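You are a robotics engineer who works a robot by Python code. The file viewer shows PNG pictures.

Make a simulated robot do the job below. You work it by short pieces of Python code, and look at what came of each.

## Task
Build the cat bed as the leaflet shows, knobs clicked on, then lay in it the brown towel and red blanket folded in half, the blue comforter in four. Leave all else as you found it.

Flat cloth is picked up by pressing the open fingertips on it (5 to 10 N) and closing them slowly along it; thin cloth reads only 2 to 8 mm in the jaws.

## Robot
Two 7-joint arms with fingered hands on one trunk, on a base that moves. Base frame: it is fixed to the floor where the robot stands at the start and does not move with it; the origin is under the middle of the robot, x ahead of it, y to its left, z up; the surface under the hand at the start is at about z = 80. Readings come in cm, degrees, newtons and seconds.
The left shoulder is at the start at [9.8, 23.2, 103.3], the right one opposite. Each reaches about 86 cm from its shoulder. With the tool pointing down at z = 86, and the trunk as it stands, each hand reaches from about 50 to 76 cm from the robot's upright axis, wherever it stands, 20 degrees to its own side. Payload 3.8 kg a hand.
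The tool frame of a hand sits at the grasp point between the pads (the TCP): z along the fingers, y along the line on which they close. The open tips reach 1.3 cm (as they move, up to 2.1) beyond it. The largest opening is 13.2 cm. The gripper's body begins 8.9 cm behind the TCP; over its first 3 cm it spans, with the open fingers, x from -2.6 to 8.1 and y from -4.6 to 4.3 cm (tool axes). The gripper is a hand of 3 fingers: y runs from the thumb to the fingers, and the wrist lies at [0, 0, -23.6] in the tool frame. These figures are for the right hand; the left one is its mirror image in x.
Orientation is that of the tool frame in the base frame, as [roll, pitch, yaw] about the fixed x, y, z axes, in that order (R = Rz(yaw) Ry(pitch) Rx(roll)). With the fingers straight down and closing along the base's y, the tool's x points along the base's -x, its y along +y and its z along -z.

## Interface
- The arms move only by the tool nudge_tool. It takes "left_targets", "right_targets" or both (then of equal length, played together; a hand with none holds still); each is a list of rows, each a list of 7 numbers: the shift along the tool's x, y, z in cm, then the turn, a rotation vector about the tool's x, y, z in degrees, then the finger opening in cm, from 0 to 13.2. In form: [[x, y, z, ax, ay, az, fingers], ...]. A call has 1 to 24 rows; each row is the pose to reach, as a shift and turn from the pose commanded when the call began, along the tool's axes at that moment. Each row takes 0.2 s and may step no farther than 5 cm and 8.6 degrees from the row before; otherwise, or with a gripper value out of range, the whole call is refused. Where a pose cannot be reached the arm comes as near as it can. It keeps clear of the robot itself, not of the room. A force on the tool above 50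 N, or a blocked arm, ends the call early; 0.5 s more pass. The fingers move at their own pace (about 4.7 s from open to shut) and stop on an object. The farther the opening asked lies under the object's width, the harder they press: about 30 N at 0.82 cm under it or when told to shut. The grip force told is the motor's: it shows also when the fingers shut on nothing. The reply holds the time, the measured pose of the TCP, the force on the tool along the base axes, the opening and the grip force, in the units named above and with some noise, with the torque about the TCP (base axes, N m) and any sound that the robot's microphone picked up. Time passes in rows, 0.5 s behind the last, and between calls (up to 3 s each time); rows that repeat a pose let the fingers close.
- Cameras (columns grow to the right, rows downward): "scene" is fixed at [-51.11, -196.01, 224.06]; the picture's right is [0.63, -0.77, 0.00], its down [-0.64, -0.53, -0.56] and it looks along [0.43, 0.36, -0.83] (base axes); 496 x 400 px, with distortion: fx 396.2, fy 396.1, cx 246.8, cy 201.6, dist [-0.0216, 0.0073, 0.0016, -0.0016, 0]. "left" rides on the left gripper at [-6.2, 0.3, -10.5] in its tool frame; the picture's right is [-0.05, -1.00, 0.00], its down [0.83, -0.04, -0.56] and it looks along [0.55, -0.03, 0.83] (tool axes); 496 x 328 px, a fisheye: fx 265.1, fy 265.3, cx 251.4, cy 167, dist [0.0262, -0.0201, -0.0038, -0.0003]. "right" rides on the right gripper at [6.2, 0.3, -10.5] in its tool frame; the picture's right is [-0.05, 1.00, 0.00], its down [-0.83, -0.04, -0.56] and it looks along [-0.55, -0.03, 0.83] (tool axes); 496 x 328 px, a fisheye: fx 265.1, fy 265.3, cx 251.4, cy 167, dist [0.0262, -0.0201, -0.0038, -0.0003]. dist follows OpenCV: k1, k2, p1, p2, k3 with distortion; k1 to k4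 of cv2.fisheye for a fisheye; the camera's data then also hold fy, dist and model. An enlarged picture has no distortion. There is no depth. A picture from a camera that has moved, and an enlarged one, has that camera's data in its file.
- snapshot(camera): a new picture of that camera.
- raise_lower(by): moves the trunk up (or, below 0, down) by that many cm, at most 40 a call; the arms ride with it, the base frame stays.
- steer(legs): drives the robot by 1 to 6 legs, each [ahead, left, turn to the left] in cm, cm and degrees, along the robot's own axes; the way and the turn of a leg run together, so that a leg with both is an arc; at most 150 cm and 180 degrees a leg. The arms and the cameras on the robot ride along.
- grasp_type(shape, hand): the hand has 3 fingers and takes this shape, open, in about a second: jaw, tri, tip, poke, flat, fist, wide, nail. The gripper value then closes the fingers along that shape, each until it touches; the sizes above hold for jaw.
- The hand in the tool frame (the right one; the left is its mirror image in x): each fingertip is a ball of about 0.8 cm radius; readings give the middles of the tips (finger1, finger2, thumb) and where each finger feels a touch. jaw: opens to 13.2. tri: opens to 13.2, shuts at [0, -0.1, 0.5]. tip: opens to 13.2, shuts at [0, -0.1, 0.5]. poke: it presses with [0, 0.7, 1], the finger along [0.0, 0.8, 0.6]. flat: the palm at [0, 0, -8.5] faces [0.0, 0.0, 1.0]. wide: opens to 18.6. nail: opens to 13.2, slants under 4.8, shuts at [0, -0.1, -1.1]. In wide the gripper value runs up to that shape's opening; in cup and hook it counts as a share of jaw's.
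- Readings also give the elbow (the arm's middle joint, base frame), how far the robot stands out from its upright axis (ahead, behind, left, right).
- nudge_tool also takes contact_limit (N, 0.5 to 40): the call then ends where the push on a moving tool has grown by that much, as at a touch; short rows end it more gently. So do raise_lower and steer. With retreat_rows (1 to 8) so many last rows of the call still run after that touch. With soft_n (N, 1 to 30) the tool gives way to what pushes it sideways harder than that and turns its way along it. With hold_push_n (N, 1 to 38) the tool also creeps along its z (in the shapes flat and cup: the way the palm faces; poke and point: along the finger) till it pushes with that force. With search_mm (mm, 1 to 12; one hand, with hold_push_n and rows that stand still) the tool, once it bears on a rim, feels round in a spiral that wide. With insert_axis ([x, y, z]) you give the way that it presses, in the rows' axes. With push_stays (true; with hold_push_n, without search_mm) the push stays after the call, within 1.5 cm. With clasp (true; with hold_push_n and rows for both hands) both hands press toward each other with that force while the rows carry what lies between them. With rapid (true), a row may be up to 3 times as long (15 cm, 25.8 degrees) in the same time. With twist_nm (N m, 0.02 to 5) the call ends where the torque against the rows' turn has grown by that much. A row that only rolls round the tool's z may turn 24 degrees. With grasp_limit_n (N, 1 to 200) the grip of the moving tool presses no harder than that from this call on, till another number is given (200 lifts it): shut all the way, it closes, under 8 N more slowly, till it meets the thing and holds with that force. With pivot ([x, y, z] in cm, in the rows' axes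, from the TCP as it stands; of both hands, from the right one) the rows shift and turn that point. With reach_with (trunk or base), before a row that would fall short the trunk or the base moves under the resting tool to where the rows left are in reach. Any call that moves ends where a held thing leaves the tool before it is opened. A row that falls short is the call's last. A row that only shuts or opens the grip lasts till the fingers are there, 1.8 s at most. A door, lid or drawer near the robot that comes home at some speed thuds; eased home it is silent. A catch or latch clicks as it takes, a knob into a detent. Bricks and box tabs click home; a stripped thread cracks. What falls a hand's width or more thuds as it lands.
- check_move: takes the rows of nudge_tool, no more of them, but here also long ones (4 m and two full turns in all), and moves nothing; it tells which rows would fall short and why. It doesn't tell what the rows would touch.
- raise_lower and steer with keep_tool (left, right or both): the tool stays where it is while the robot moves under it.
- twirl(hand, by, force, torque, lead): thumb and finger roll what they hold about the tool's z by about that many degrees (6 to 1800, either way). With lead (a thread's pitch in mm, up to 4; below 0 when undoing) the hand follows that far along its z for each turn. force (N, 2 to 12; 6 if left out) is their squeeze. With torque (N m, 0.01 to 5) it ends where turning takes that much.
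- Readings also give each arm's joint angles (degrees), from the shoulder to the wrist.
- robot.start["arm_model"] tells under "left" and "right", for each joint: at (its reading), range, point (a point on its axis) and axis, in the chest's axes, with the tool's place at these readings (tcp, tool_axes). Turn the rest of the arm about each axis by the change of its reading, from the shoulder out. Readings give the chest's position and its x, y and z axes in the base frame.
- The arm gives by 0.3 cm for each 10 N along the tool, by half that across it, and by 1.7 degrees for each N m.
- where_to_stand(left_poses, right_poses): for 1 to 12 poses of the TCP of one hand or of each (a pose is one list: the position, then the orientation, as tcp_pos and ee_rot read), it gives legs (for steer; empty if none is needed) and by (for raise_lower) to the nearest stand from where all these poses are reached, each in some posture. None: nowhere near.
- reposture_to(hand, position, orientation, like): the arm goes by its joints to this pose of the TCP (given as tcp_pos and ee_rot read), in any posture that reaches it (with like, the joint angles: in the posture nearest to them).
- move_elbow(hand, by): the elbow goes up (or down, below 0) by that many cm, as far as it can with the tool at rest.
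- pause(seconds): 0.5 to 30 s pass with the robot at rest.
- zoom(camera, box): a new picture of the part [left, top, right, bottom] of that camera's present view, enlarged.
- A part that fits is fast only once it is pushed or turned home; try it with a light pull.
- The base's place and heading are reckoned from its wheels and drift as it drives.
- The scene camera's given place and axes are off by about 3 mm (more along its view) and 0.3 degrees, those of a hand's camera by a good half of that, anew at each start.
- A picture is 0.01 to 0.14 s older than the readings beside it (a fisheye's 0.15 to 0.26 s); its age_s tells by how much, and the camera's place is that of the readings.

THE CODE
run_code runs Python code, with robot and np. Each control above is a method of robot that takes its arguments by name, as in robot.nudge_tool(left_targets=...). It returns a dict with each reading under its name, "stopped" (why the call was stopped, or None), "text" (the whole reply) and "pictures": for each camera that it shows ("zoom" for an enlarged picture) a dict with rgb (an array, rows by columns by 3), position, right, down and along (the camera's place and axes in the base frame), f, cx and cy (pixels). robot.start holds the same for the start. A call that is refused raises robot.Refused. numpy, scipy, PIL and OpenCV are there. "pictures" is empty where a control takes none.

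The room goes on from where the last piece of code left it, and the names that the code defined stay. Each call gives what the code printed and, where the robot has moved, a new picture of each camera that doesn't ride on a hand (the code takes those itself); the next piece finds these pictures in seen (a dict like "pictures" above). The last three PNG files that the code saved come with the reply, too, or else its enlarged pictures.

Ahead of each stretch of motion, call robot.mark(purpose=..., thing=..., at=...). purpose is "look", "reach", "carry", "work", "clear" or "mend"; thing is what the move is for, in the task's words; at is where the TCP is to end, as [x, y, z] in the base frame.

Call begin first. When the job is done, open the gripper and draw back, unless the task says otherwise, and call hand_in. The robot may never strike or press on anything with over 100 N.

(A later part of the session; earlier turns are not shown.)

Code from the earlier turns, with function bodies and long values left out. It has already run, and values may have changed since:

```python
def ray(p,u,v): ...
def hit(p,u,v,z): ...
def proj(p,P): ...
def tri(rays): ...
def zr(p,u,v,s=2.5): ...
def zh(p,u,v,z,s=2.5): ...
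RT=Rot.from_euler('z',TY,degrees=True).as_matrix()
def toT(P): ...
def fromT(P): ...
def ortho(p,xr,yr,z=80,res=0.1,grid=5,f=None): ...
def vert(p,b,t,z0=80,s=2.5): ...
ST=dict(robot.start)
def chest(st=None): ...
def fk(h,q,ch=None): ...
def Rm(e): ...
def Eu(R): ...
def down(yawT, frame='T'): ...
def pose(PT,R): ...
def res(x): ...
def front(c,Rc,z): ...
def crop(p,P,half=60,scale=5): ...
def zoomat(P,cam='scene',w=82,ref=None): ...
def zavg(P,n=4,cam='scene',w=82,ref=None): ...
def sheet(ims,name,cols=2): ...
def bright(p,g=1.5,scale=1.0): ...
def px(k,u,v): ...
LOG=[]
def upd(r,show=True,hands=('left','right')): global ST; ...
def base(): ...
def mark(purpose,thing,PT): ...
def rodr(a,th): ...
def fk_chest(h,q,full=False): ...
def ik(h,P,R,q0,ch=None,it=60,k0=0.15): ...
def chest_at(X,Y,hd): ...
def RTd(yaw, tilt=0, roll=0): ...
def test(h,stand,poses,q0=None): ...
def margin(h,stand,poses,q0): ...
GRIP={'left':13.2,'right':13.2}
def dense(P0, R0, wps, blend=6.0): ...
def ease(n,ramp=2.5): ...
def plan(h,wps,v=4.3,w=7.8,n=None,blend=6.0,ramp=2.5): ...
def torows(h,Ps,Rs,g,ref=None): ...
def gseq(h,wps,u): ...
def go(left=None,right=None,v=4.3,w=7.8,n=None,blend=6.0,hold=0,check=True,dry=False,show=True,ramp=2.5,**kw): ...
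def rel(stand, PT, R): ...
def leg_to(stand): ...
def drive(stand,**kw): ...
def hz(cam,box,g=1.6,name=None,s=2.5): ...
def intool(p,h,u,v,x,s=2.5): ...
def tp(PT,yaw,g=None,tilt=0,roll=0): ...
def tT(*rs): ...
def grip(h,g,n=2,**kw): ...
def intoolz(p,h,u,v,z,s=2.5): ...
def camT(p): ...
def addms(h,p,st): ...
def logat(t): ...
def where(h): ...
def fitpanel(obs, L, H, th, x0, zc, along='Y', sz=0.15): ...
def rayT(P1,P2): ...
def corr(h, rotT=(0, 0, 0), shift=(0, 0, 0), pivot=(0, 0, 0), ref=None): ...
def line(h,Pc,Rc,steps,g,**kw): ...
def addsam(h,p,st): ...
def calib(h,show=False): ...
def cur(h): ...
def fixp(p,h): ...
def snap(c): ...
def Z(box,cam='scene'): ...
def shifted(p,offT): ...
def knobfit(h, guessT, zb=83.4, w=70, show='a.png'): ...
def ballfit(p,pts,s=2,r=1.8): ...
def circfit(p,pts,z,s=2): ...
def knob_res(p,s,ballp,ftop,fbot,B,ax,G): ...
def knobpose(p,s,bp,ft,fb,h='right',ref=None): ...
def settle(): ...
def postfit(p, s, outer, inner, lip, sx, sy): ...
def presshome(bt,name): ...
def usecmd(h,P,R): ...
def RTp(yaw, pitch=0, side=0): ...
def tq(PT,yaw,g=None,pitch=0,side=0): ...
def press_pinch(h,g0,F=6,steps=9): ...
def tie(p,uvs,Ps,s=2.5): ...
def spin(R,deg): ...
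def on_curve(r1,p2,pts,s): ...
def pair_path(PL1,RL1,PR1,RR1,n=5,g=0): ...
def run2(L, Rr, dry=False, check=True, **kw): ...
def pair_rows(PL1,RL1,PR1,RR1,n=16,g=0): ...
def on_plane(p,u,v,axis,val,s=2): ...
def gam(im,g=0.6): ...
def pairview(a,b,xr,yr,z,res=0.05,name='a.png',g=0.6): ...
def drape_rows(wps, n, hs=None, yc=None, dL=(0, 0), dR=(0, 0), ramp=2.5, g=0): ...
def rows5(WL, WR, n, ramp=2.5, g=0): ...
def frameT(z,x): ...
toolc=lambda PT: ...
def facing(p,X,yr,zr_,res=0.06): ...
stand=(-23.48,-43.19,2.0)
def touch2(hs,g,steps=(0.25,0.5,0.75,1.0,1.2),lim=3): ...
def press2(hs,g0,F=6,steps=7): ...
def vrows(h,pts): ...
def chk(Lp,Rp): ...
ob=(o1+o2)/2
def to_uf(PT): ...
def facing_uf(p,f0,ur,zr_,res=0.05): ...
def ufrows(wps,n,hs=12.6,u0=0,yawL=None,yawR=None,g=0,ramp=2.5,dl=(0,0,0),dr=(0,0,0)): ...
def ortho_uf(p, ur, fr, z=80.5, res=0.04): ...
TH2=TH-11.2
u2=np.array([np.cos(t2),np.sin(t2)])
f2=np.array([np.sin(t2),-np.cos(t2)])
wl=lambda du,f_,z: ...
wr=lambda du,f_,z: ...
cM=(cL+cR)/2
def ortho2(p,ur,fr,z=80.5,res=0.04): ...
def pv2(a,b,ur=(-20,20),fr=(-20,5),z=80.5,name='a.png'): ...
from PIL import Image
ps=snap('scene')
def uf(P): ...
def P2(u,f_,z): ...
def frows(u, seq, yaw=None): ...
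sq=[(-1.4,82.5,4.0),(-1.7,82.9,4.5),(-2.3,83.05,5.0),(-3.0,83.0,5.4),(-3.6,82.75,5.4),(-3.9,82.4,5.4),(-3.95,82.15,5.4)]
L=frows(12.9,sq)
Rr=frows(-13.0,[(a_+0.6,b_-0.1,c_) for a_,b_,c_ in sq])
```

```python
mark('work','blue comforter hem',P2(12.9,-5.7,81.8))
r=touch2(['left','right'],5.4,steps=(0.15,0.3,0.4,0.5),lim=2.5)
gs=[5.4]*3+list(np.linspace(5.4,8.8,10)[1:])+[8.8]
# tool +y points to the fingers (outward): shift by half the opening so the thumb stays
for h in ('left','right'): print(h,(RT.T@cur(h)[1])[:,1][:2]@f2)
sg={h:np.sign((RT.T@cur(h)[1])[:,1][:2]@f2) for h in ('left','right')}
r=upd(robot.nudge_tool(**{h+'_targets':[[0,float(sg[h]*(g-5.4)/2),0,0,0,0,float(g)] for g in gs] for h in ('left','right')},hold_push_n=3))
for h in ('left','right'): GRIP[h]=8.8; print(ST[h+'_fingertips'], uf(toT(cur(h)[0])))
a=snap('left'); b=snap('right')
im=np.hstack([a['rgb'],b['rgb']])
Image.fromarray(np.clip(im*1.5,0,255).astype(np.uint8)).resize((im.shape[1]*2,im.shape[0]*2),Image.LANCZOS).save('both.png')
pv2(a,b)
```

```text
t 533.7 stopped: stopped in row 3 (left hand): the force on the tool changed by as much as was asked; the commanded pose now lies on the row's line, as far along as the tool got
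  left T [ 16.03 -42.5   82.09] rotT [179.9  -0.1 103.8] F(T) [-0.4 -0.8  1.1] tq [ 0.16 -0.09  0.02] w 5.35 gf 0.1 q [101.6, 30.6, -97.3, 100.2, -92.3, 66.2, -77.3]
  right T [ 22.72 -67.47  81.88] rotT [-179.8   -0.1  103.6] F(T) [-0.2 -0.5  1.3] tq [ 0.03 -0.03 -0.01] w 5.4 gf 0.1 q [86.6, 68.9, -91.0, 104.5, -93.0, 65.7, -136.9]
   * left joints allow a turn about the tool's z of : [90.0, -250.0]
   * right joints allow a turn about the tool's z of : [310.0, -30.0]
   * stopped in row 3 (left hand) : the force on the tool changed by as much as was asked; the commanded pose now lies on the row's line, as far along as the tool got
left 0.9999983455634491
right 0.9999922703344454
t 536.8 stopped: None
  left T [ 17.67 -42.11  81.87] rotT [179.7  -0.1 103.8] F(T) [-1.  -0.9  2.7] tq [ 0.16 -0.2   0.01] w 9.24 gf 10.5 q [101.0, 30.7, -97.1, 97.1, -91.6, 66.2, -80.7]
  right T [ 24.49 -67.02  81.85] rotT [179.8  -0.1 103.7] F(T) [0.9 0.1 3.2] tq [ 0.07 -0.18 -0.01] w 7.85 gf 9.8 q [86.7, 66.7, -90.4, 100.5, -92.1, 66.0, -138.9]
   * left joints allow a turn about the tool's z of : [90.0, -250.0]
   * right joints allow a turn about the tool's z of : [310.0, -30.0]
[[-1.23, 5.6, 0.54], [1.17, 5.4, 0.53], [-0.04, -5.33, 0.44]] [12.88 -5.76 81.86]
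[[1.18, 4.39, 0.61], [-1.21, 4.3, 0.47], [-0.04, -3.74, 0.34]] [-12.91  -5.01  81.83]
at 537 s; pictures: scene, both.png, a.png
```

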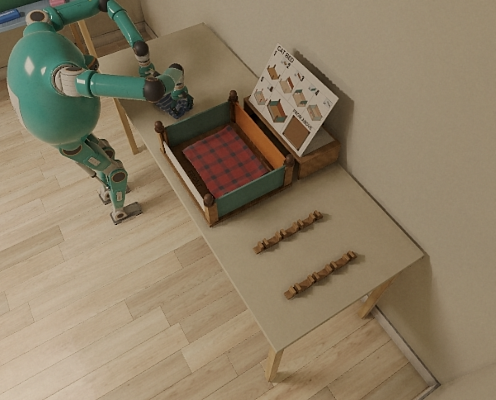

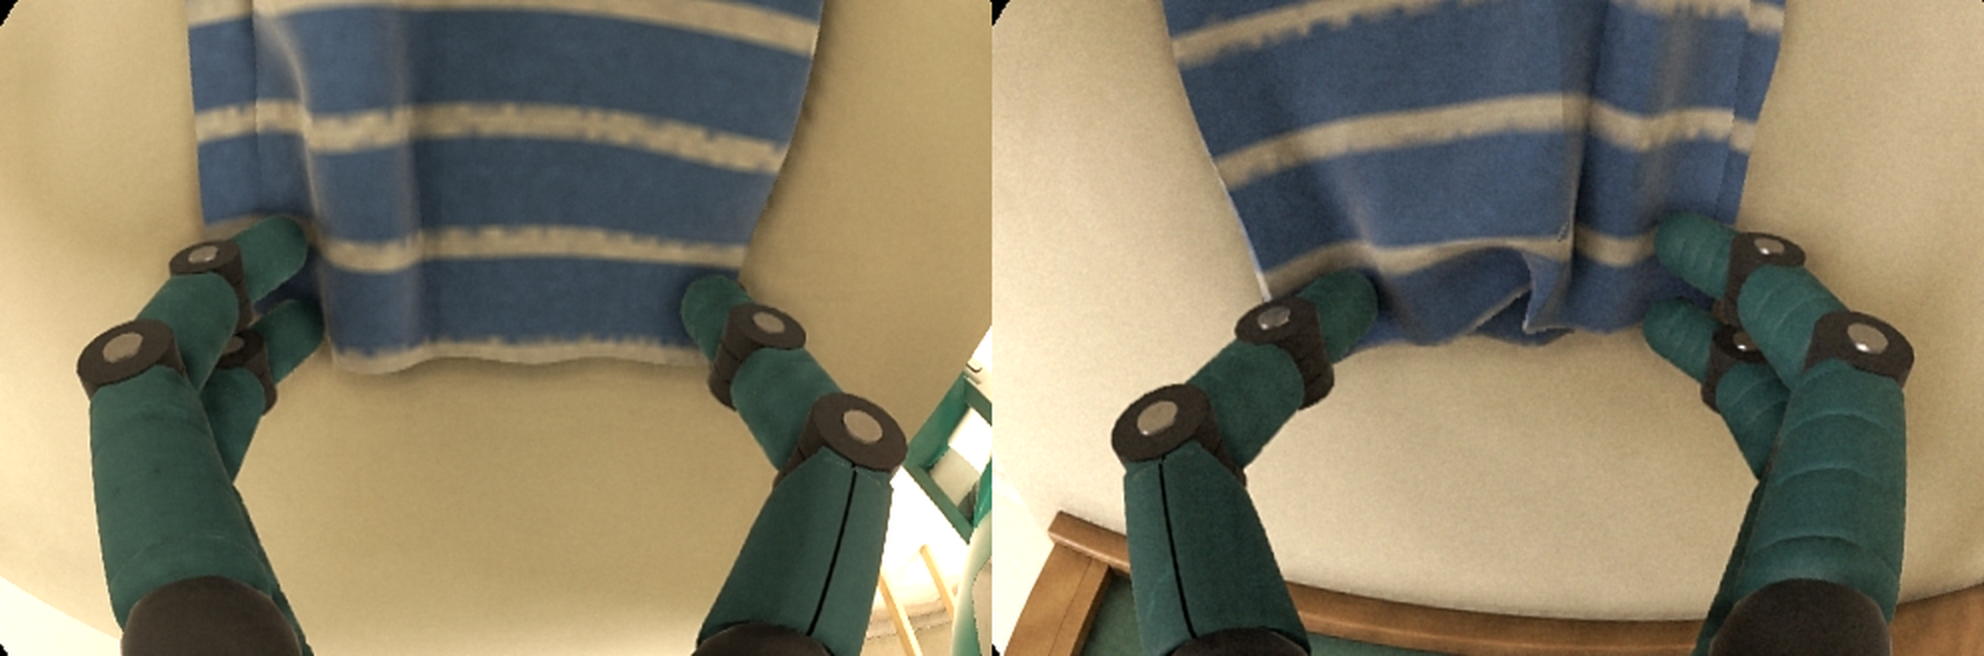

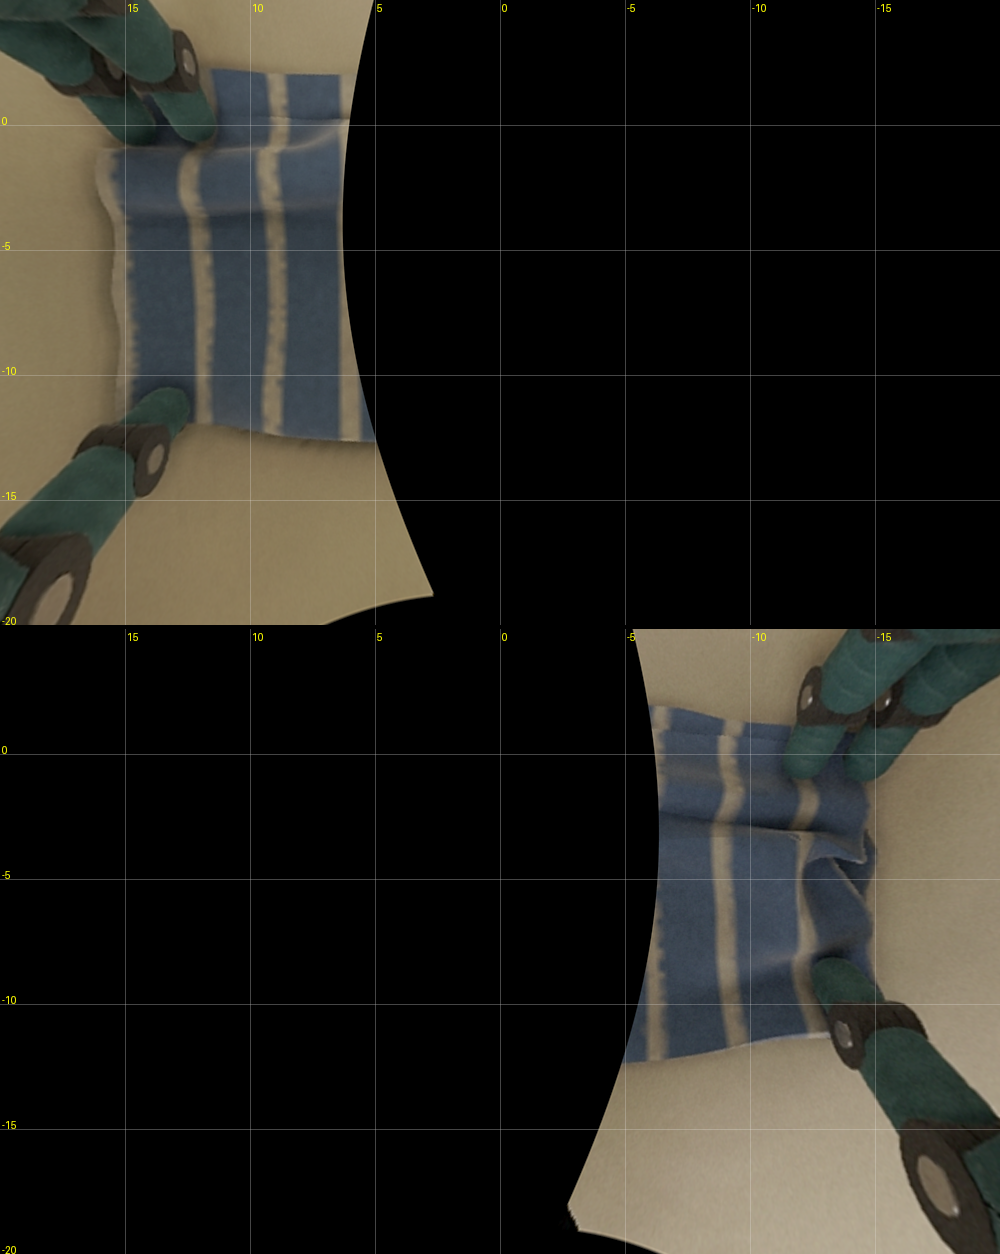

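```python
pl=hz('left',[70,0,270,200],1.6,'l.png',2.0)
pr=hz('right',[200,0,410,200],1.6,'r.png',2.0)
q=proj(ps,fromT(P2(0,-6,80.5)-np.array([*ob,0])))[0]; print(q)
pz=Z([q[0]-42,q[1]-34,q[0]+42,q[1]+34]); bright(pz,1.7,2).save('s.png')
```

```text
[165.58 100.14]
at 538 s; pictures: l.png, r.png, s.png
```

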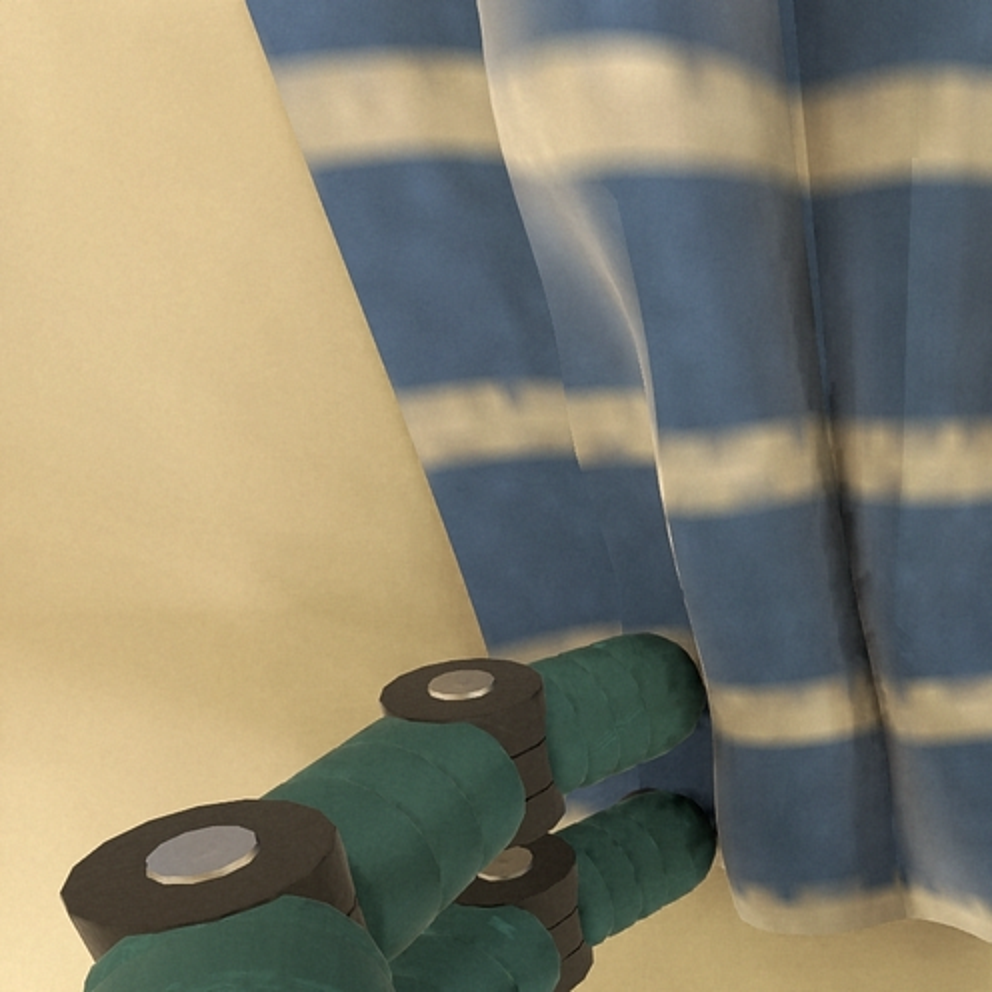

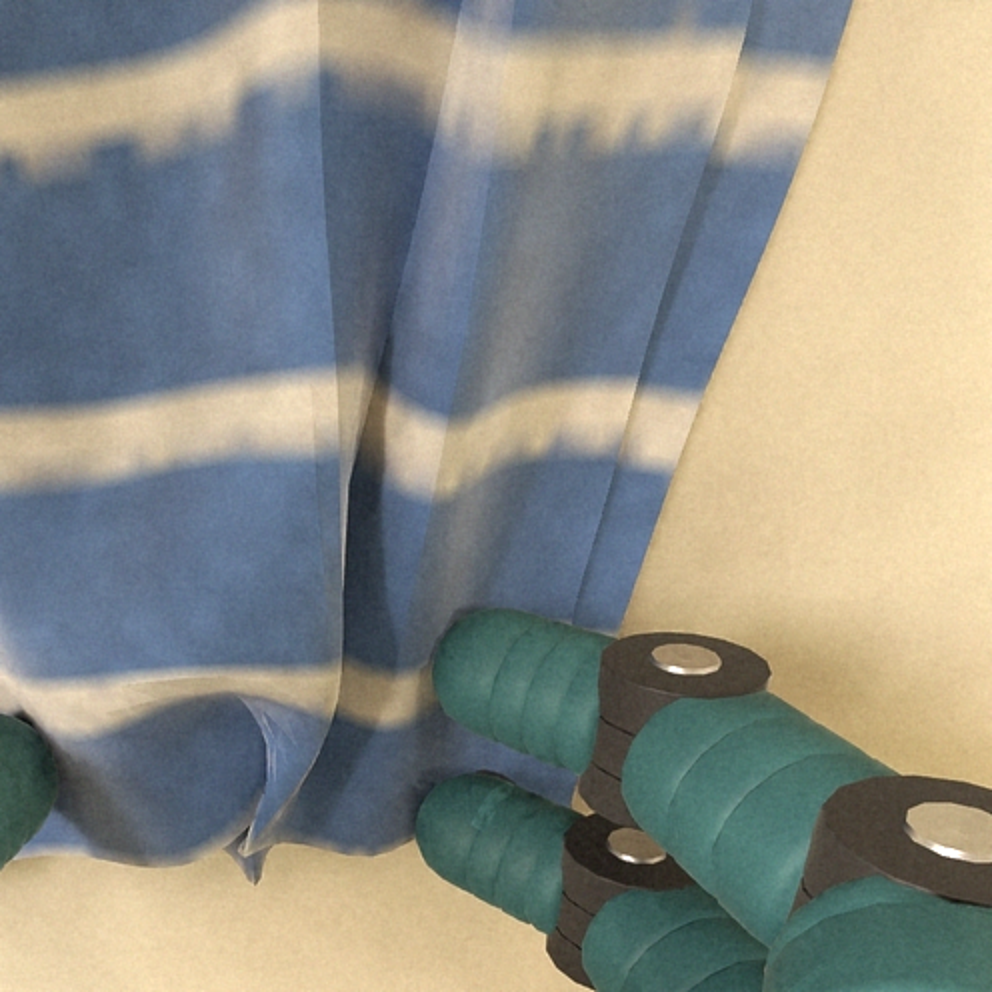

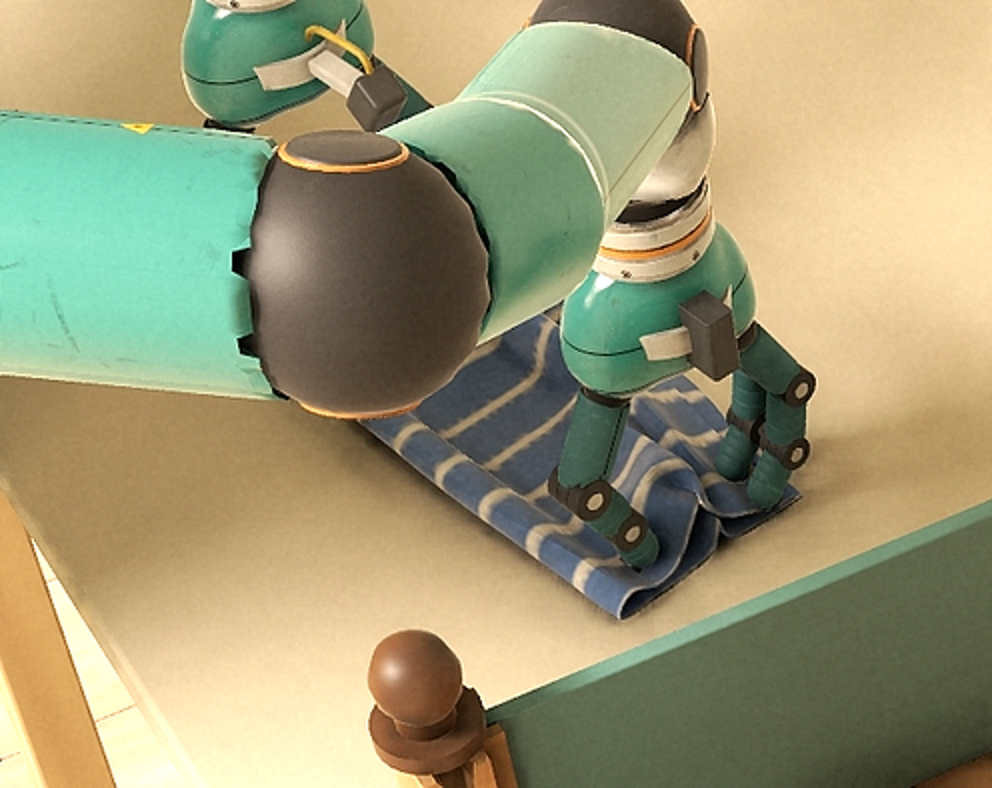

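```python
print(stand, base())
for yaw,fl,fr in ((TH2-90,-10.8,-1.3),(TH2+90,-1.3,-10.8)):
    print('yaw',yaw)
    for h,f_,u0 in (('left',fl,13),('right',fr,-13)):
        y1=yaw if (h=='left' or yaw<100) else yaw-360
        ys=np.linspace(TH2,y1,7)[1:]
        poses=[('y%.0f'%y,P2(u0*(1-k/5),-5.5+(f_+5.5)*k/5,90),RTp(y)) for k,y in enumerate(ys)]+[('down',P2(0,f_,81.8),RTp(y1)),('up',P2(0,f_,114),RTp(y1))]
        print(h); test(h,stand,poses)
```

```text
(-23.48, -43.19, 2.0) (array([-23.49, -43.17]), 2.0)
yaw 13.799999999999997
left
  y89        err 0.00 [108.  36. -92. 101. -84.  72. -97.] elbow [ 12. -14. 122.]
  y74        err 0.00 [ 108.   32.  -91.   98.  -83.   73. -111.] elbow [ 12. -16. 122.]
  y59        err 0.00 [ 109.   27.  -90.   95.  -83.   74. -124.] elbow [ 13. -19. 122.]
  y44        err 0.00 [ 109.   22.  -89.   91.  -83.   75. -139.] elbow [ 12. -22. 121.]
  y29        err 0.00 [ 107.   18.  -85.   86.  -85.   78. -153.] elbow [ 12. -24. 119.]
  y14        err 0.00 [ 106.   12.  -82.   81.  -88.   82. -168.] elbow [ 12. -26. 118.]
  down       err 0.00 [ 101.    9.  -90.   77.  -91.   73. -169.] elbow [ 11. -28. 114.]
  up         err 0.66 [ 126.   17.  -67.   70.  -71.  102. -172.] elbow [  9. -28. 131.]
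right
  y89        err 0.00 [  94.   72.  -87.  105.  -86.   74. -124.] elbow [  5. -89. 122.]
  y74        err 0.00 [  95.   68.  -87.  105.  -86.   75. -106.] elbow [  7. -87. 121.]
  y59        err 0.00 [ 97.  64. -87. 104. -86.  75. -88.] elbow [  8. -86. 121.]
  y44        err 0.00 [ 98.  60. -87. 102. -86.  75. -70.] elbow [  9. -84. 121.]
  y29        err 0.00 [ 99.  56. -88. 100. -85.  75. -53.] elbow [ 11. -82. 121.]
  y14        err 0.00 [100.  52. -88.  98. -85.  76. -36.] elbow [ 12. -79. 121.]
  down       err 0.00 [ 93.  47. -92.  94. -92.  69. -35.] elbow [ 12. -78. 116.]
  up         err 0.00 [132.  56. -96.  87. -58.  90. -47.] elbow [  7. -77. 136.]
yaw 193.8
left
  y119       err 0.00 [108.  36. -92. 101. -84.  72. -67.] elbow [ 12. -14. 122.]
  y134       err 0.00 [109.  32. -92.  95. -82.  73. -55.] elbow [ 12. -16. 122.]
  y149       err 0.00 [109.  27. -92.  88. -81.  73. -42.] elbow [ 12. -19. 122.]
  y164       err 0.00 [110.  22. -92.  80. -79.  74. -30.] elbow [ 12. -22. 121.]
  y179       err 0.00 [111.  17. -92.  71. -77.  74. -19.] elbow [ 12. -25. 121.]
  y194       err 0.00 [111.  11. -92.  61. -75.  76.  -8.] elbow [ 12. -28. 120.]
  down       err 0.00 [104.   7. -96.  56. -79.  70. -10.] elbow [ 11. -29. 115.]
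  up         err 0.00 [137.  14. -96.  46. -50.  93. -20.] elbow [  7. -30. 134.]
right
  y59        err 0.00 [ 94.  72. -87. 105. -85.  74. -94.] elbow [  5. -89. 122.]
  y14        err 0.00 [ 96.  71. -88. 109. -86.  74. -44.] elbow [  6. -88. 122.]
  y-31       err 0.00 [ 97.  69. -89. 113. -87.  73.   7.] elbow [  6. -87. 122.]
  y-76       err 0.00 [ 98.  67. -89. 116. -88.  73.  57.] elbow [  7. -86. 122.]
  y-121      err 0.00 [ 99.  64. -90. 119. -88.  73. 108.] elbow [  8. -85. 122.]
  y-166      err 0.00 [101.  61. -91. 121. -89.  73. 159.] elbow [  9. -84. 122.]
  down       err 0.00 [  86.   56.  -87.  117. -102.   73.  159.] elbow [  9. -84. 115.]
  up         err 0.00 [134.  68. -92. 110. -56.  89. 146.] elbow [  3. -83. 137.]
at 538 s; pictures: none, as the robot has not moved
```

```python
for x in LOG[-14:]:
    print(x['t'],x['left_grip_width'],x['right_grip_width'],x['left_finger_force'],toT(x['left_tcp_pos']).round(1))
Y1=TH2-90
W=lambda u,f_,z,yaw:(*P2(u,f_,z),0,yaw)
WL=[W(12.9,-5.8,84.0,TH2),W(11.5,-7.0,87.5,88),W(7.5,-9.5,89.8,52),W(3,-10.8,89.8,27),W(0,-10.9,88.5,Y1+6)]
WR=[W(-12.9,-5.0,84.0,TH2),W(-11.5,-4.0,87.5,87),W(-7.5,-2.0,89.8,49),W(-3,-1.0,89.8,22),W(0,-0.9,88.5,Y1)]
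n=19
gL=np.r_[[8.8]*3,np.linspace(8.8,5,10),[5]*6]; gR=np.r_[[8.0]*3,np.linspace(8.0,5,10),[5]*6]
L,_=rows5(WL,WR,n,g=gL); _,Rr=rows5(WL,WR,n,g=gR)
c=run2(L,Rr,dry=True)
print({k:v for k,v in c.items() if k!='text'})
```

```text
486.9 3.24 3.48 0.1 [ 19.3 -26.7 110. ]
491.6 2.9 2.66 0.0 [ 20.6 -43.5  88.4]
493.4 2.47 2.47 0.1 [ 20.8 -43.8  82.5]
494.8 2.54 2.5 0.0 [ 20.8 -43.7  81.9]
499.4 0.62 0.55 30.4 [ 20.8 -43.8  81.6]
504.2 0.46 0.53 29.5 [ 25.3 -37.7 112.8]
511.6 0.46 0.53 29.7 [ 14.3 -42.7  98.5]
517.7 0.46 0.53 29.6 [  8.2 -44.3  91.2]
523.6 0.46 0.53 29.5 [ 17.5 -42.   83. ]
529.4 0.43 0.53 29.5 [ 19.3 -41.6  82.3]
530.7 3.72 3.62 0.1 [ 19.2 -41.5  82.1]
532.4 5.4 5.4 0.1 [ 16.  -42.5  82.2]
533.7 5.35 5.4 0.1 [ 16.  -42.5  82.1]
536.8 9.24 7.85 10.5 [ 17.7 -42.1  81.9]
hands apart 10.0..25.8 rows 19
left max step 1.4 cm 6.8 deg
right max step 1.4 cm 7.2 deg
CHECK every row is in reach
left fingertips at the last pose, as now bent (base frame): [[39.3, -65.6, 87.9], [41.7, -65.6, 87.9], [40.5, -58.8, 88.0]]
right fingertips at the last pose, as now bent (base frame): [[51.2, -66.6, 87.8], [48.8, -66.4, 87.8], [50.6, -60.1, 87.9]]
{'stopped': None, 'every row is in reach': '', 'left fingertips at the last pose, as now bent (base frame)': [[39.3, -65.6, 87.9], [41.7, -65.6, 87.9], [40.5, -58.8, 88.0]], 'right fingertips at the last pose, as now bent (base frame)': [[51.2, -66.6, 87.8], [48.8, -66.4, 87.8], [50.6, -60.1, 87.9]], 'pictures': {}}
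at 538 s; pictures: scene
```

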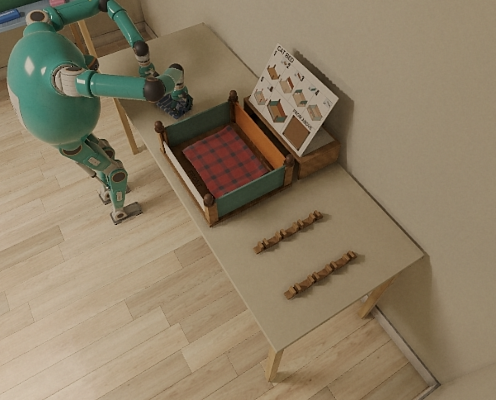

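```python
qL=[101,9,-90,77,-91,73,-169]; qR=[93,47,-92,94,-92,69,-35]
def lay_test(st,yl=6,side=-15):
    print('STAND',st)
    for h,X,q0,yw in (('left',20.0,qL,yl),('right',29.6,qR,0)):
        ps_=[('high',np.array([X,-98,111.]),RTp(yw)),('touch',np.array([X,-104,98.]),RTp(yw)),('end',np.array([X,-116,86.]),RTp(yw,0,-side)),('out',np.array([X,-120,104.]),RTp(yw,0,-side))]
        test(h,st,ps_,q0)
for st in [(-23.3,-80,-12),(-23.3,-88,-12),(-23.3,-82,-22),(-23.3,-92,0)]: lay_test(st)
print(RTp(0,0,15)[:,2]@RT)
```

```text
STAND (-23.3, -80, -12)
  high       err 2.15 [ 118.   21.  -66.   67.  -79.  103. -172.] elbow [ 15. -69. 127.]
  touch      err 2.95 [ 111.    9.  -73.   57.  -86.   92. -172.] elbow [ 14. -75. 120.]
  end        err 15.04 [ 109.  -23.  -80.    2.  -90.   85. -172.] elbow [  2. -86. 114.]
  out        err 14.53 [ 128.  -23.  -72.    2.  -84.   96. -172.] elbow [ -1. -88. 122.]
  high       err 0.00 [127.  39. -96.  63. -59.  91. -55.] elbow [   4. -113.  133.]
  touch      err 0.00 [ 116.   45. -101.   73.  -66.   77.  -56.] elbow [   4. -118.  127.]
  end        err 0.00 [ 95.  53. -96.  59. -58.  68. -85.] elbow [   1. -125.  118.]
  out        err 0.00 [111.  58. -98.  52. -52.  88. -88.] elbow [  -0. -125.  127.]
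STAND (-23.3, -88, -12)
  high       err 0.94 [ 116.   37.  -67.   86.  -74.  101. -172.] elbow [ 17. -69. 128.]
  touch      err 0.58 [ 108.   25.  -75.   81.  -84.   90. -172.] elbow [ 17. -74. 121.]
  end        err 7.79 [ 107.  -14.  -85.   24.  -87.   89. -172.] elbow [  6. -91. 114.]
  out        err 8.95 [ 125.  -10.  -78.   24.  -79.   99. -172.] elbow [  5. -92. 124.]
  high       err 0.00 [128.  29. -95.  57. -58.  91. -50.] elbow [   5. -115.  132.]
  touch      err 0.00 [ 118.   36. -100.   71.  -65.   77.  -48.] elbow [   6. -121.  127.]
  end        err 0.00 [ 98.  49. -97.  67. -61.  64. -72.] elbow [   3. -131.  119.]
  out        err 0.00 [112.  57. -93.  64. -55.  84. -75.] elbow [   0. -132.  127.]
STAND (-23.3, -82, -22)
  high       err 0.00 [ 120.   41.  -76.   85.  -69.   96. -170.] elbow [ 19. -68. 130.]
  touch      err 0.00 [ 108.   28.  -78.   78.  -82.   88. -169.] elbow [ 20. -74. 122.]
  end        err 7.71 [ 106.  -10.  -86.   21.  -85.   89. -171.] elbow [  7. -89. 114.]
  out        err 9.90 [ 123.   -6.  -79.   21.  -79.  100. -169.] elbow [  6. -90. 124.]
  high       err 0.00 [128.  18. -95.  41. -58.  94. -64.] elbow [   2. -109.  131.]
  touch      err 0.00 [117.  26. -99.  56. -63.  80. -63.] elbow [   2. -115.  126.]
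  end        err 0.00 [ 98.  32. -94.  39. -58.  75. -90.] elbow [   1. -121.  116.]
  out        err 0.00 [113.  34. -99.  28. -49.  93. -96.] elbow [   0. -120.  125.]
STAND (-23.3, -92, 0)
  high       err 3.71 [ 113.   26.  -58.   80.  -82.  108. -172.] elbow [ 13. -71. 125.]
  touch      err 3.45 [ 108.   16.  -72.   76.  -87.   92. -172.] elbow [ 13. -75. 120.]
  end        err 11.58 [ 110.  -18.  -84.   22.  -88.   89. -172.] elbow [  4. -91. 115.]
  out        err 10.96 [ 129.  -17.  -74.   22.  -80.  100. -172.] elbow [  2. -93. 124.]
  high       err 0.00 [128.  42. -95.  71. -60.  89. -37.] elbow [  10. -120.  133.]
  touch      err 0.00 [ 117.   49. -100.   85.  -68.   75.  -36.] elbow [  10. -126.  128.]
  end        err 0.00 [ 96.  66. -99.  86. -65.  57. -60.] elbow [   6. -136.  121.]
  out        err 0.00 [111.  75. -94.  84. -58.  79. -63.] elbow [   2. -138.  128.]
[-0.    0.26 -0.97]
at 538 s; pictures: none, as the robot has not moved
```

```python
qL=[104,7,-96,56,-79,70,-10]; qR=[86,56,-87,117,-102,73,159]
st=(-22.8,-109.6,0)
for h,Y,q0,yw in (('left',-104.6,[115,30,-90,90,-70,80,70],270),('right',-114.6,[115,30,-90,90,-70,80,70],-90)):
    ps_=[('high',np.array([28,Y,111.]),RTp(yw)),('touch',np.array([31,Y,98.]),RTp(yw)),('end',np.array([18,Y,86.]),RTp(yw,20)),('out',np.array([14,Y,104.]),RTp(yw,20))]
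    print(h); test(h,st,ps_,ST[h+'_joint angles'][:6]+[70])
```

```text
left
  high       err 0.00 [129.  43. -95.  77. -59.  88.  57.] elbow [ 10. -81. 134.]
  touch      err 0.00 [118.  38. -99.  76. -66.  76.  56.] elbow [ 12. -82. 128.]
  end        err 0.00 [ 120.   37. -116.  122. -114.   56.  119.] elbow [ 12. -82. 128.]
  out        err 0.00 [ 140.   51. -103.  131.  -83.   64.  104.] elbow [  5. -78. 139.]
right
  high       err 0.00 [128.  43. -92.  77. -61.  89.  58.] elbow [  10. -138.  134.]
  touch      err 0.00 [116.  38. -97.  76. -68.  77.  57.] elbow [  13. -138.  127.]
  end        err 0.00 [ 117.   38. -113.  122. -115.   59.  117.] elbow [  13. -138.  127.]
  out        err 0.00 [ 140.   51. -102.  131.  -84.   65.  104.] elbow [   5. -142.  139.]
at 538 s; pictures: none, as the robot has not moved
```

```python
Y2=TH2+90
V=lambda u,f_,z,yaw:(*P2(u,f_,z),yaw)
def pairpose(c,yaw,z,d=5.0):
    e=np.array([np.cos(np.radians(yaw-180)),np.sin(np.radians(yaw-180))])
    return (*(c+d*e),z,yaw),(*(c-d*e),z,yaw-360)
c0=P2(0,-5.9,0)[:2]
Lp=[V(12.9,-5.8,85,TH2),V(12,-4.5,89,120),V(10,-3,90,140),V(7,-1.5,90,165),V(3,-0.9,90,185),V(0,-0.9,88.5,Y2),V(0,-0.9,81.8,Y2)]
Rp=[V(-12.9,-5,85,TH2),V(-12,-6,89,50),V(-10,-8,90,-15),V(-7,-10,90,-80),V(-3,-10.9,90,-140),V(0,-10.9,88.5,Y2-360),V(0,-10.9,81.8,Y2-360)]
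for c_,yaw,z in [(c0,Y2,98),(c0+[2,4],215,106),(c0+[5,9],245,111),(np.array([28,-41.5]),272,112),(np.array([31,-41.3]),272,98),(np.array([18,-41.8]),272,86)]:
    l,r_=pairpose(c_,yaw,z); Lp.append(l); Rp.append(r_)
chk(Lp,Rp)
```

```text
every row is in reach
at 538 s; pictures: scene
```

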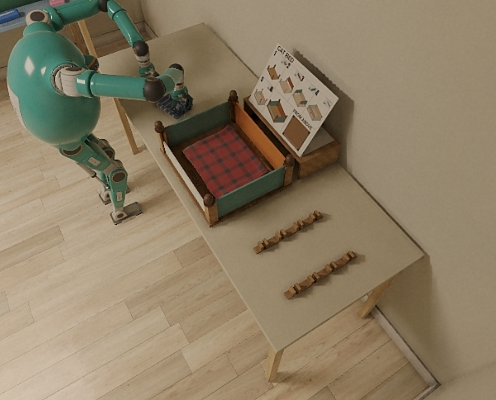

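```python
WL=[W(12.9,-5.8,84.2,TH2),W(12,-4.5,88,118),W(10,-3,89.5,140),W(7,-1.5,89.8,165),W(3,-0.9,89.5,186),W(0,-0.9,88.5,Y2)]
WR=[W(-12.9,-5.0,84.2,TH2-2),W(-12,-6,88,55),W(-10,-8,89.5,-10),W(-7,-10,89.8,-76),W(-3,-10.9,89.5,-135),W(0,-10.9,88.5,Y2-360)]
n=42
gL=np.r_[[8.8]*4,np.linspace(8.8,4,14),[4]*(n-18)]; gR=np.r_[[8.2]*4,np.linspace(8.2,4,14),[4]*(n-18)]
L,_=rows5(WL,WR,n,g=gL); _,Rr=rows5(WL,WR,n,g=gR)
print(np.round([toT(w[0])[2] for w in Rr[:8]],1))
mark('reach','blue comforter, middle of the strip',P2(0,-0.9,81.8))
r=run2(L,Rr,check=False)
a=snap('left'); b=snap('right')
im=np.hstack([a['rgb'],b['rgb']])
Image.fromarray(np.clip(im*1.5,0,255).astype(np.uint8)).resize((im.shape[1]*2,im.shape[0]*2),Image.LANCZOS).save('both.png')
pv2(a,b,fr=(-18,6),z=80.6)
```

```text
[82.3 83.3 84.4 85.1 85.8 86.4 86.9 87.3]
hands apart 10.0..25.8 rows 42
left max step 1.1 cm 2.9 deg
right max step 1.1 cm 8.1 deg
t 547.2 stopped: None
  left T [ 25.47 -53.45  88.44] rotT [-179.9    0.  -166.1] F(T) [-0.2 -0.5 -1. ] tq [ 0.09 -0.03  0.  ] w 4.03 gf 0.0 q [109.3, 9.9, -93.0, 58.7, -75.9, 74.5, -9.3]
  right T [ 15.74 -55.86  88.53] rotT [ 179.7    0.3 -166. ] F(T) [ 0.2 -0.3 -0.1] tq [0.03 0.03 0.  ] w 3.89 gf 0.0 q [96.3, 60.9, -88.5, 120.9, -92.3, 73.1, 158.4]
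   * left joints allow a turn about the tool's z of : [160.0, -190.0]
   * right joints allow a turn about the tool's z of : [10.0, -330.0]
at 547 s; pictures: scene, both.png, a.png
```

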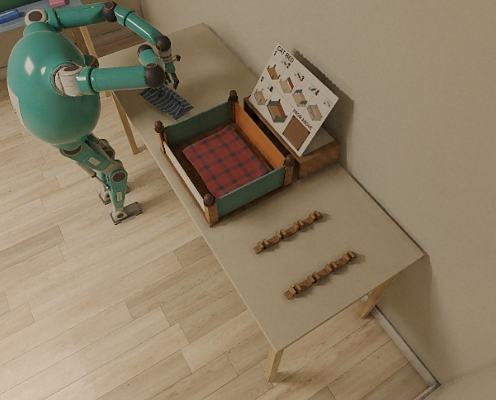

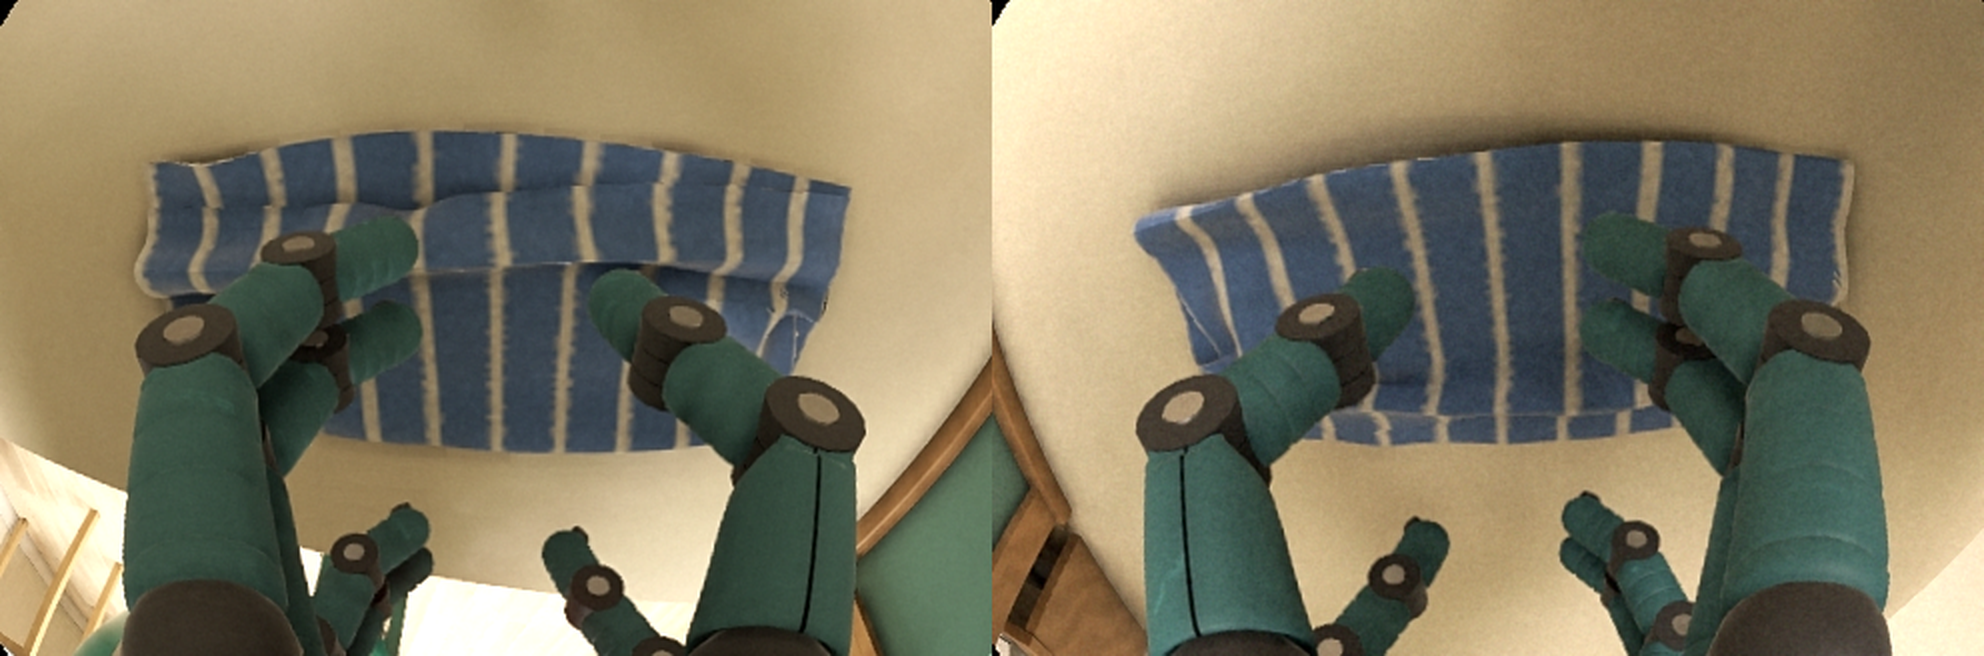

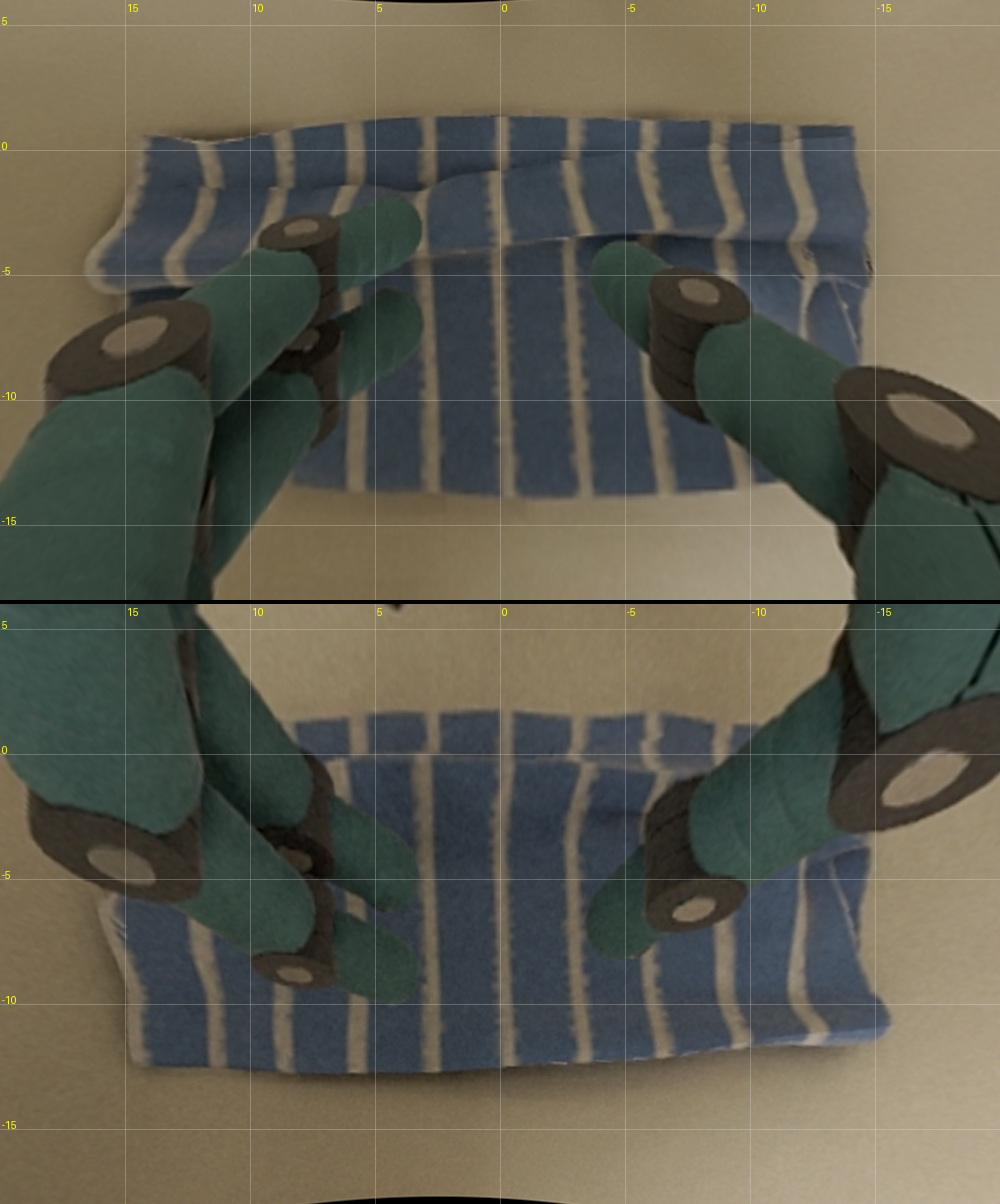

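```python
pl=hz('left',[170,40,330,170],1.6,'l.png',2.0)
q=proj(ps,fromT(P2(0,-6,88)-np.array([*ob,0])))[0]
pz=Z([q[0]-50,q[1]-45,q[0]+50,q[1]+45]); bright(pz,1.7,2).save('s.png')
for d in (9.6,9.3,9.0,8.7):
    Lp=[V(0,-1.7,82.2,Y2)]; Rp=[V(0,-1.7-d,82.2,Y2-360)]
    print(d,end=' '); chk(Lp,Rp)
```

```text
9.6 every row is in reach
9.3 every row is in reach
9.0 every row is in reach
8.7 every row is in reach
at 547 s; pictures: scene, l.png, s.png
```

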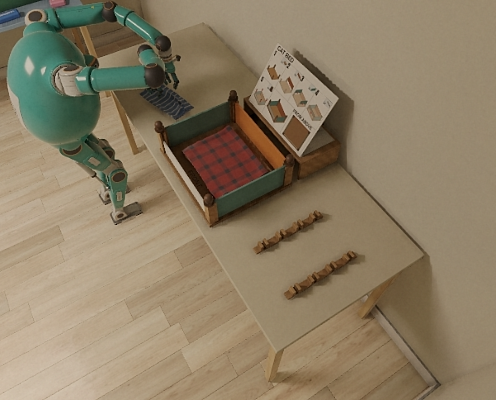

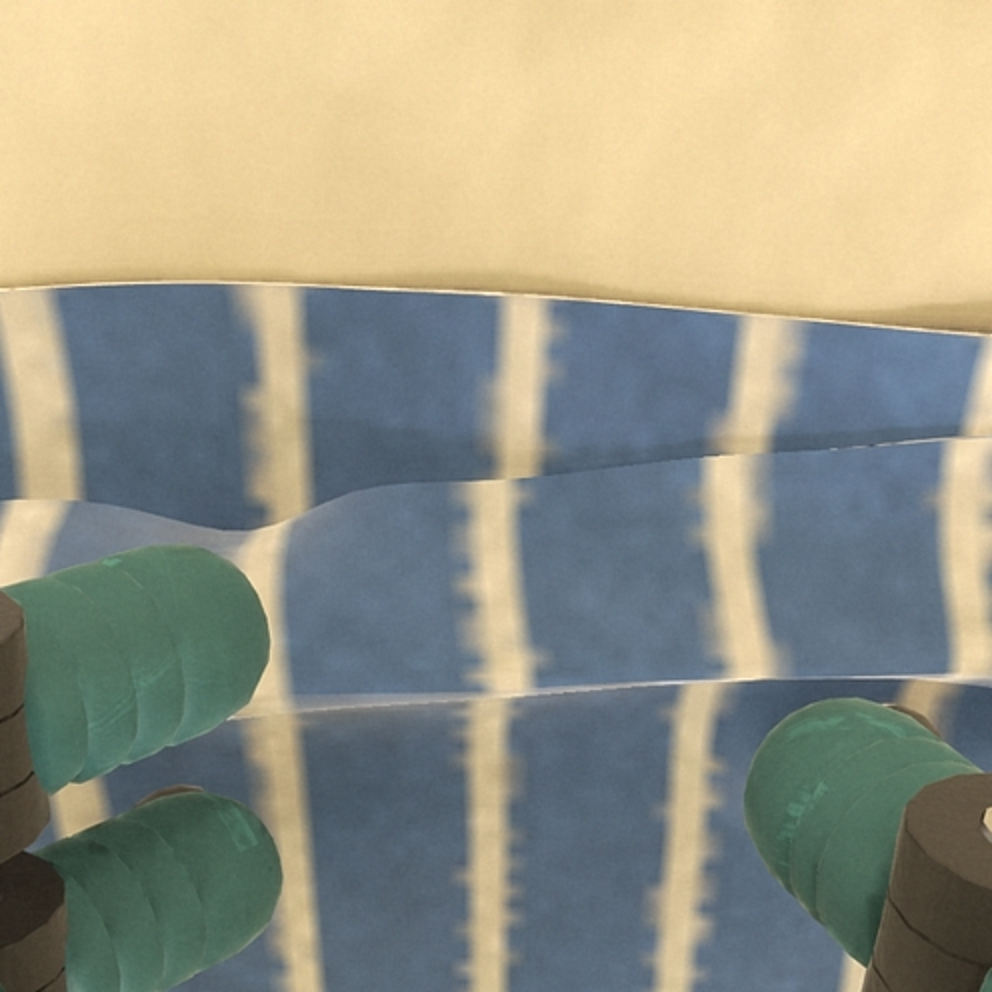

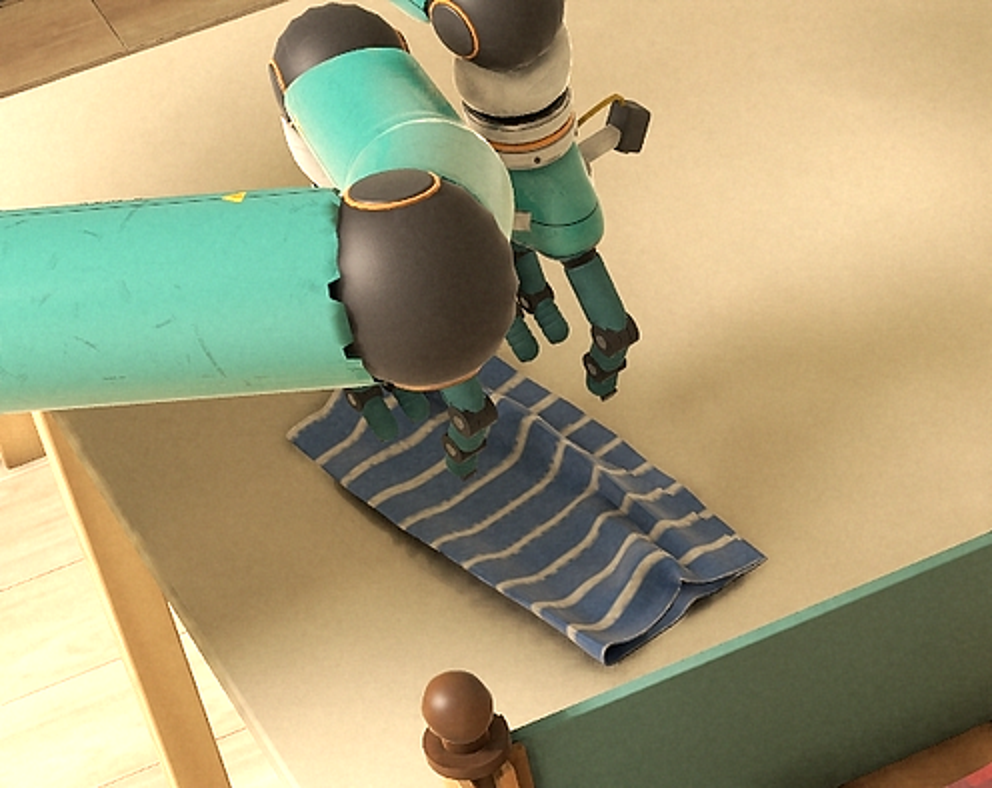

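```python
u0=-0.1
WL=[W(u0,-0.2,85.6,Y2),W(u0,0.1,84.0,Y2),W(u0,-0.5,83.15,Y2),W(u0,-1.3,82.65,Y2),W(u0,-1.7,82.2,Y2)]
WR=[W(u0,-11.0,85.6,Y2-360),W(u0,-11.0,84.0,Y2-360),W(u0,-11.0,83.1,Y2-360),W(u0,-11.0,82.5,Y2-360),W(u0,-11.0,82.05,Y2-360)]
L,Rr=rows5(WL,WR,10,g=4.0)
r=run2(L,Rr)
mark('work','blue comforter, hold the fold',P2(u0,-11,81.7))
r=upd(robot.nudge_tool(right_targets=[[0,0,0,0,0,0,4.0]]*4,hold_push_n=7,push_stays=True),True,('right',))
pl=hz('left',[130,30,370,230],1.6,'l.png',2.0)
pr=hz('right',[130,30,370,230],1.6,'r.png',2.0)
```

```text
hands apart 9.3..11.1 rows 10
left max step 0.9 cm 0.1 deg
right max step 0.9 cm 0.3 deg
t 549.6 stopped: None
  left T [ 24.78 -53.78  82.25] rotT [-179.9    0.1 -166.1] F(T) [-0.3 -0.7 -0.9] tq [ 0.12 -0.05  0.01] w 4.03 gf 0.0 q [103.9, 6.2, -96.0, 55.8, -79.0, 69.9, -9.1]
  right T [ 15.68 -56.01  82.06] rotT [-179.9   -0.1 -166.5] F(T) [ 0.  -0.3  0. ] tq [0.05 0.02 0.  ] w 3.89 gf 0.0 q [90.6, 56.8, -93.0, 117.2, -100.1, 68.4, 159.8]
   * left joints allow a turn about the tool's z of : [160.0, -180.0]
   * right joints allow a turn about the tool's z of : [10.0, -330.0]
t 550.7 stopped: None
  right T [ 15.68 -55.94  81.68] rotT [ 179.9    0.  -166.4] F(T) [-0.6 -0.7  7.6] tq [ 0.12 -0.    0.01] w 3.96 gf 0.1 q [90.1, 56.5, -93.1, 116.9, -100.6, 68.0, 159.8]
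   * left_mean force : [-0.59, -0.68, -0.86]
   * right_mean force : [-0.6, -0.42, 3.82]
   * right_still pressing with : 7
   * right joints allow a turn about the tool's z of : [10.0, -330.0]
at 551 s; pictures: scene, l.png, r.png
```

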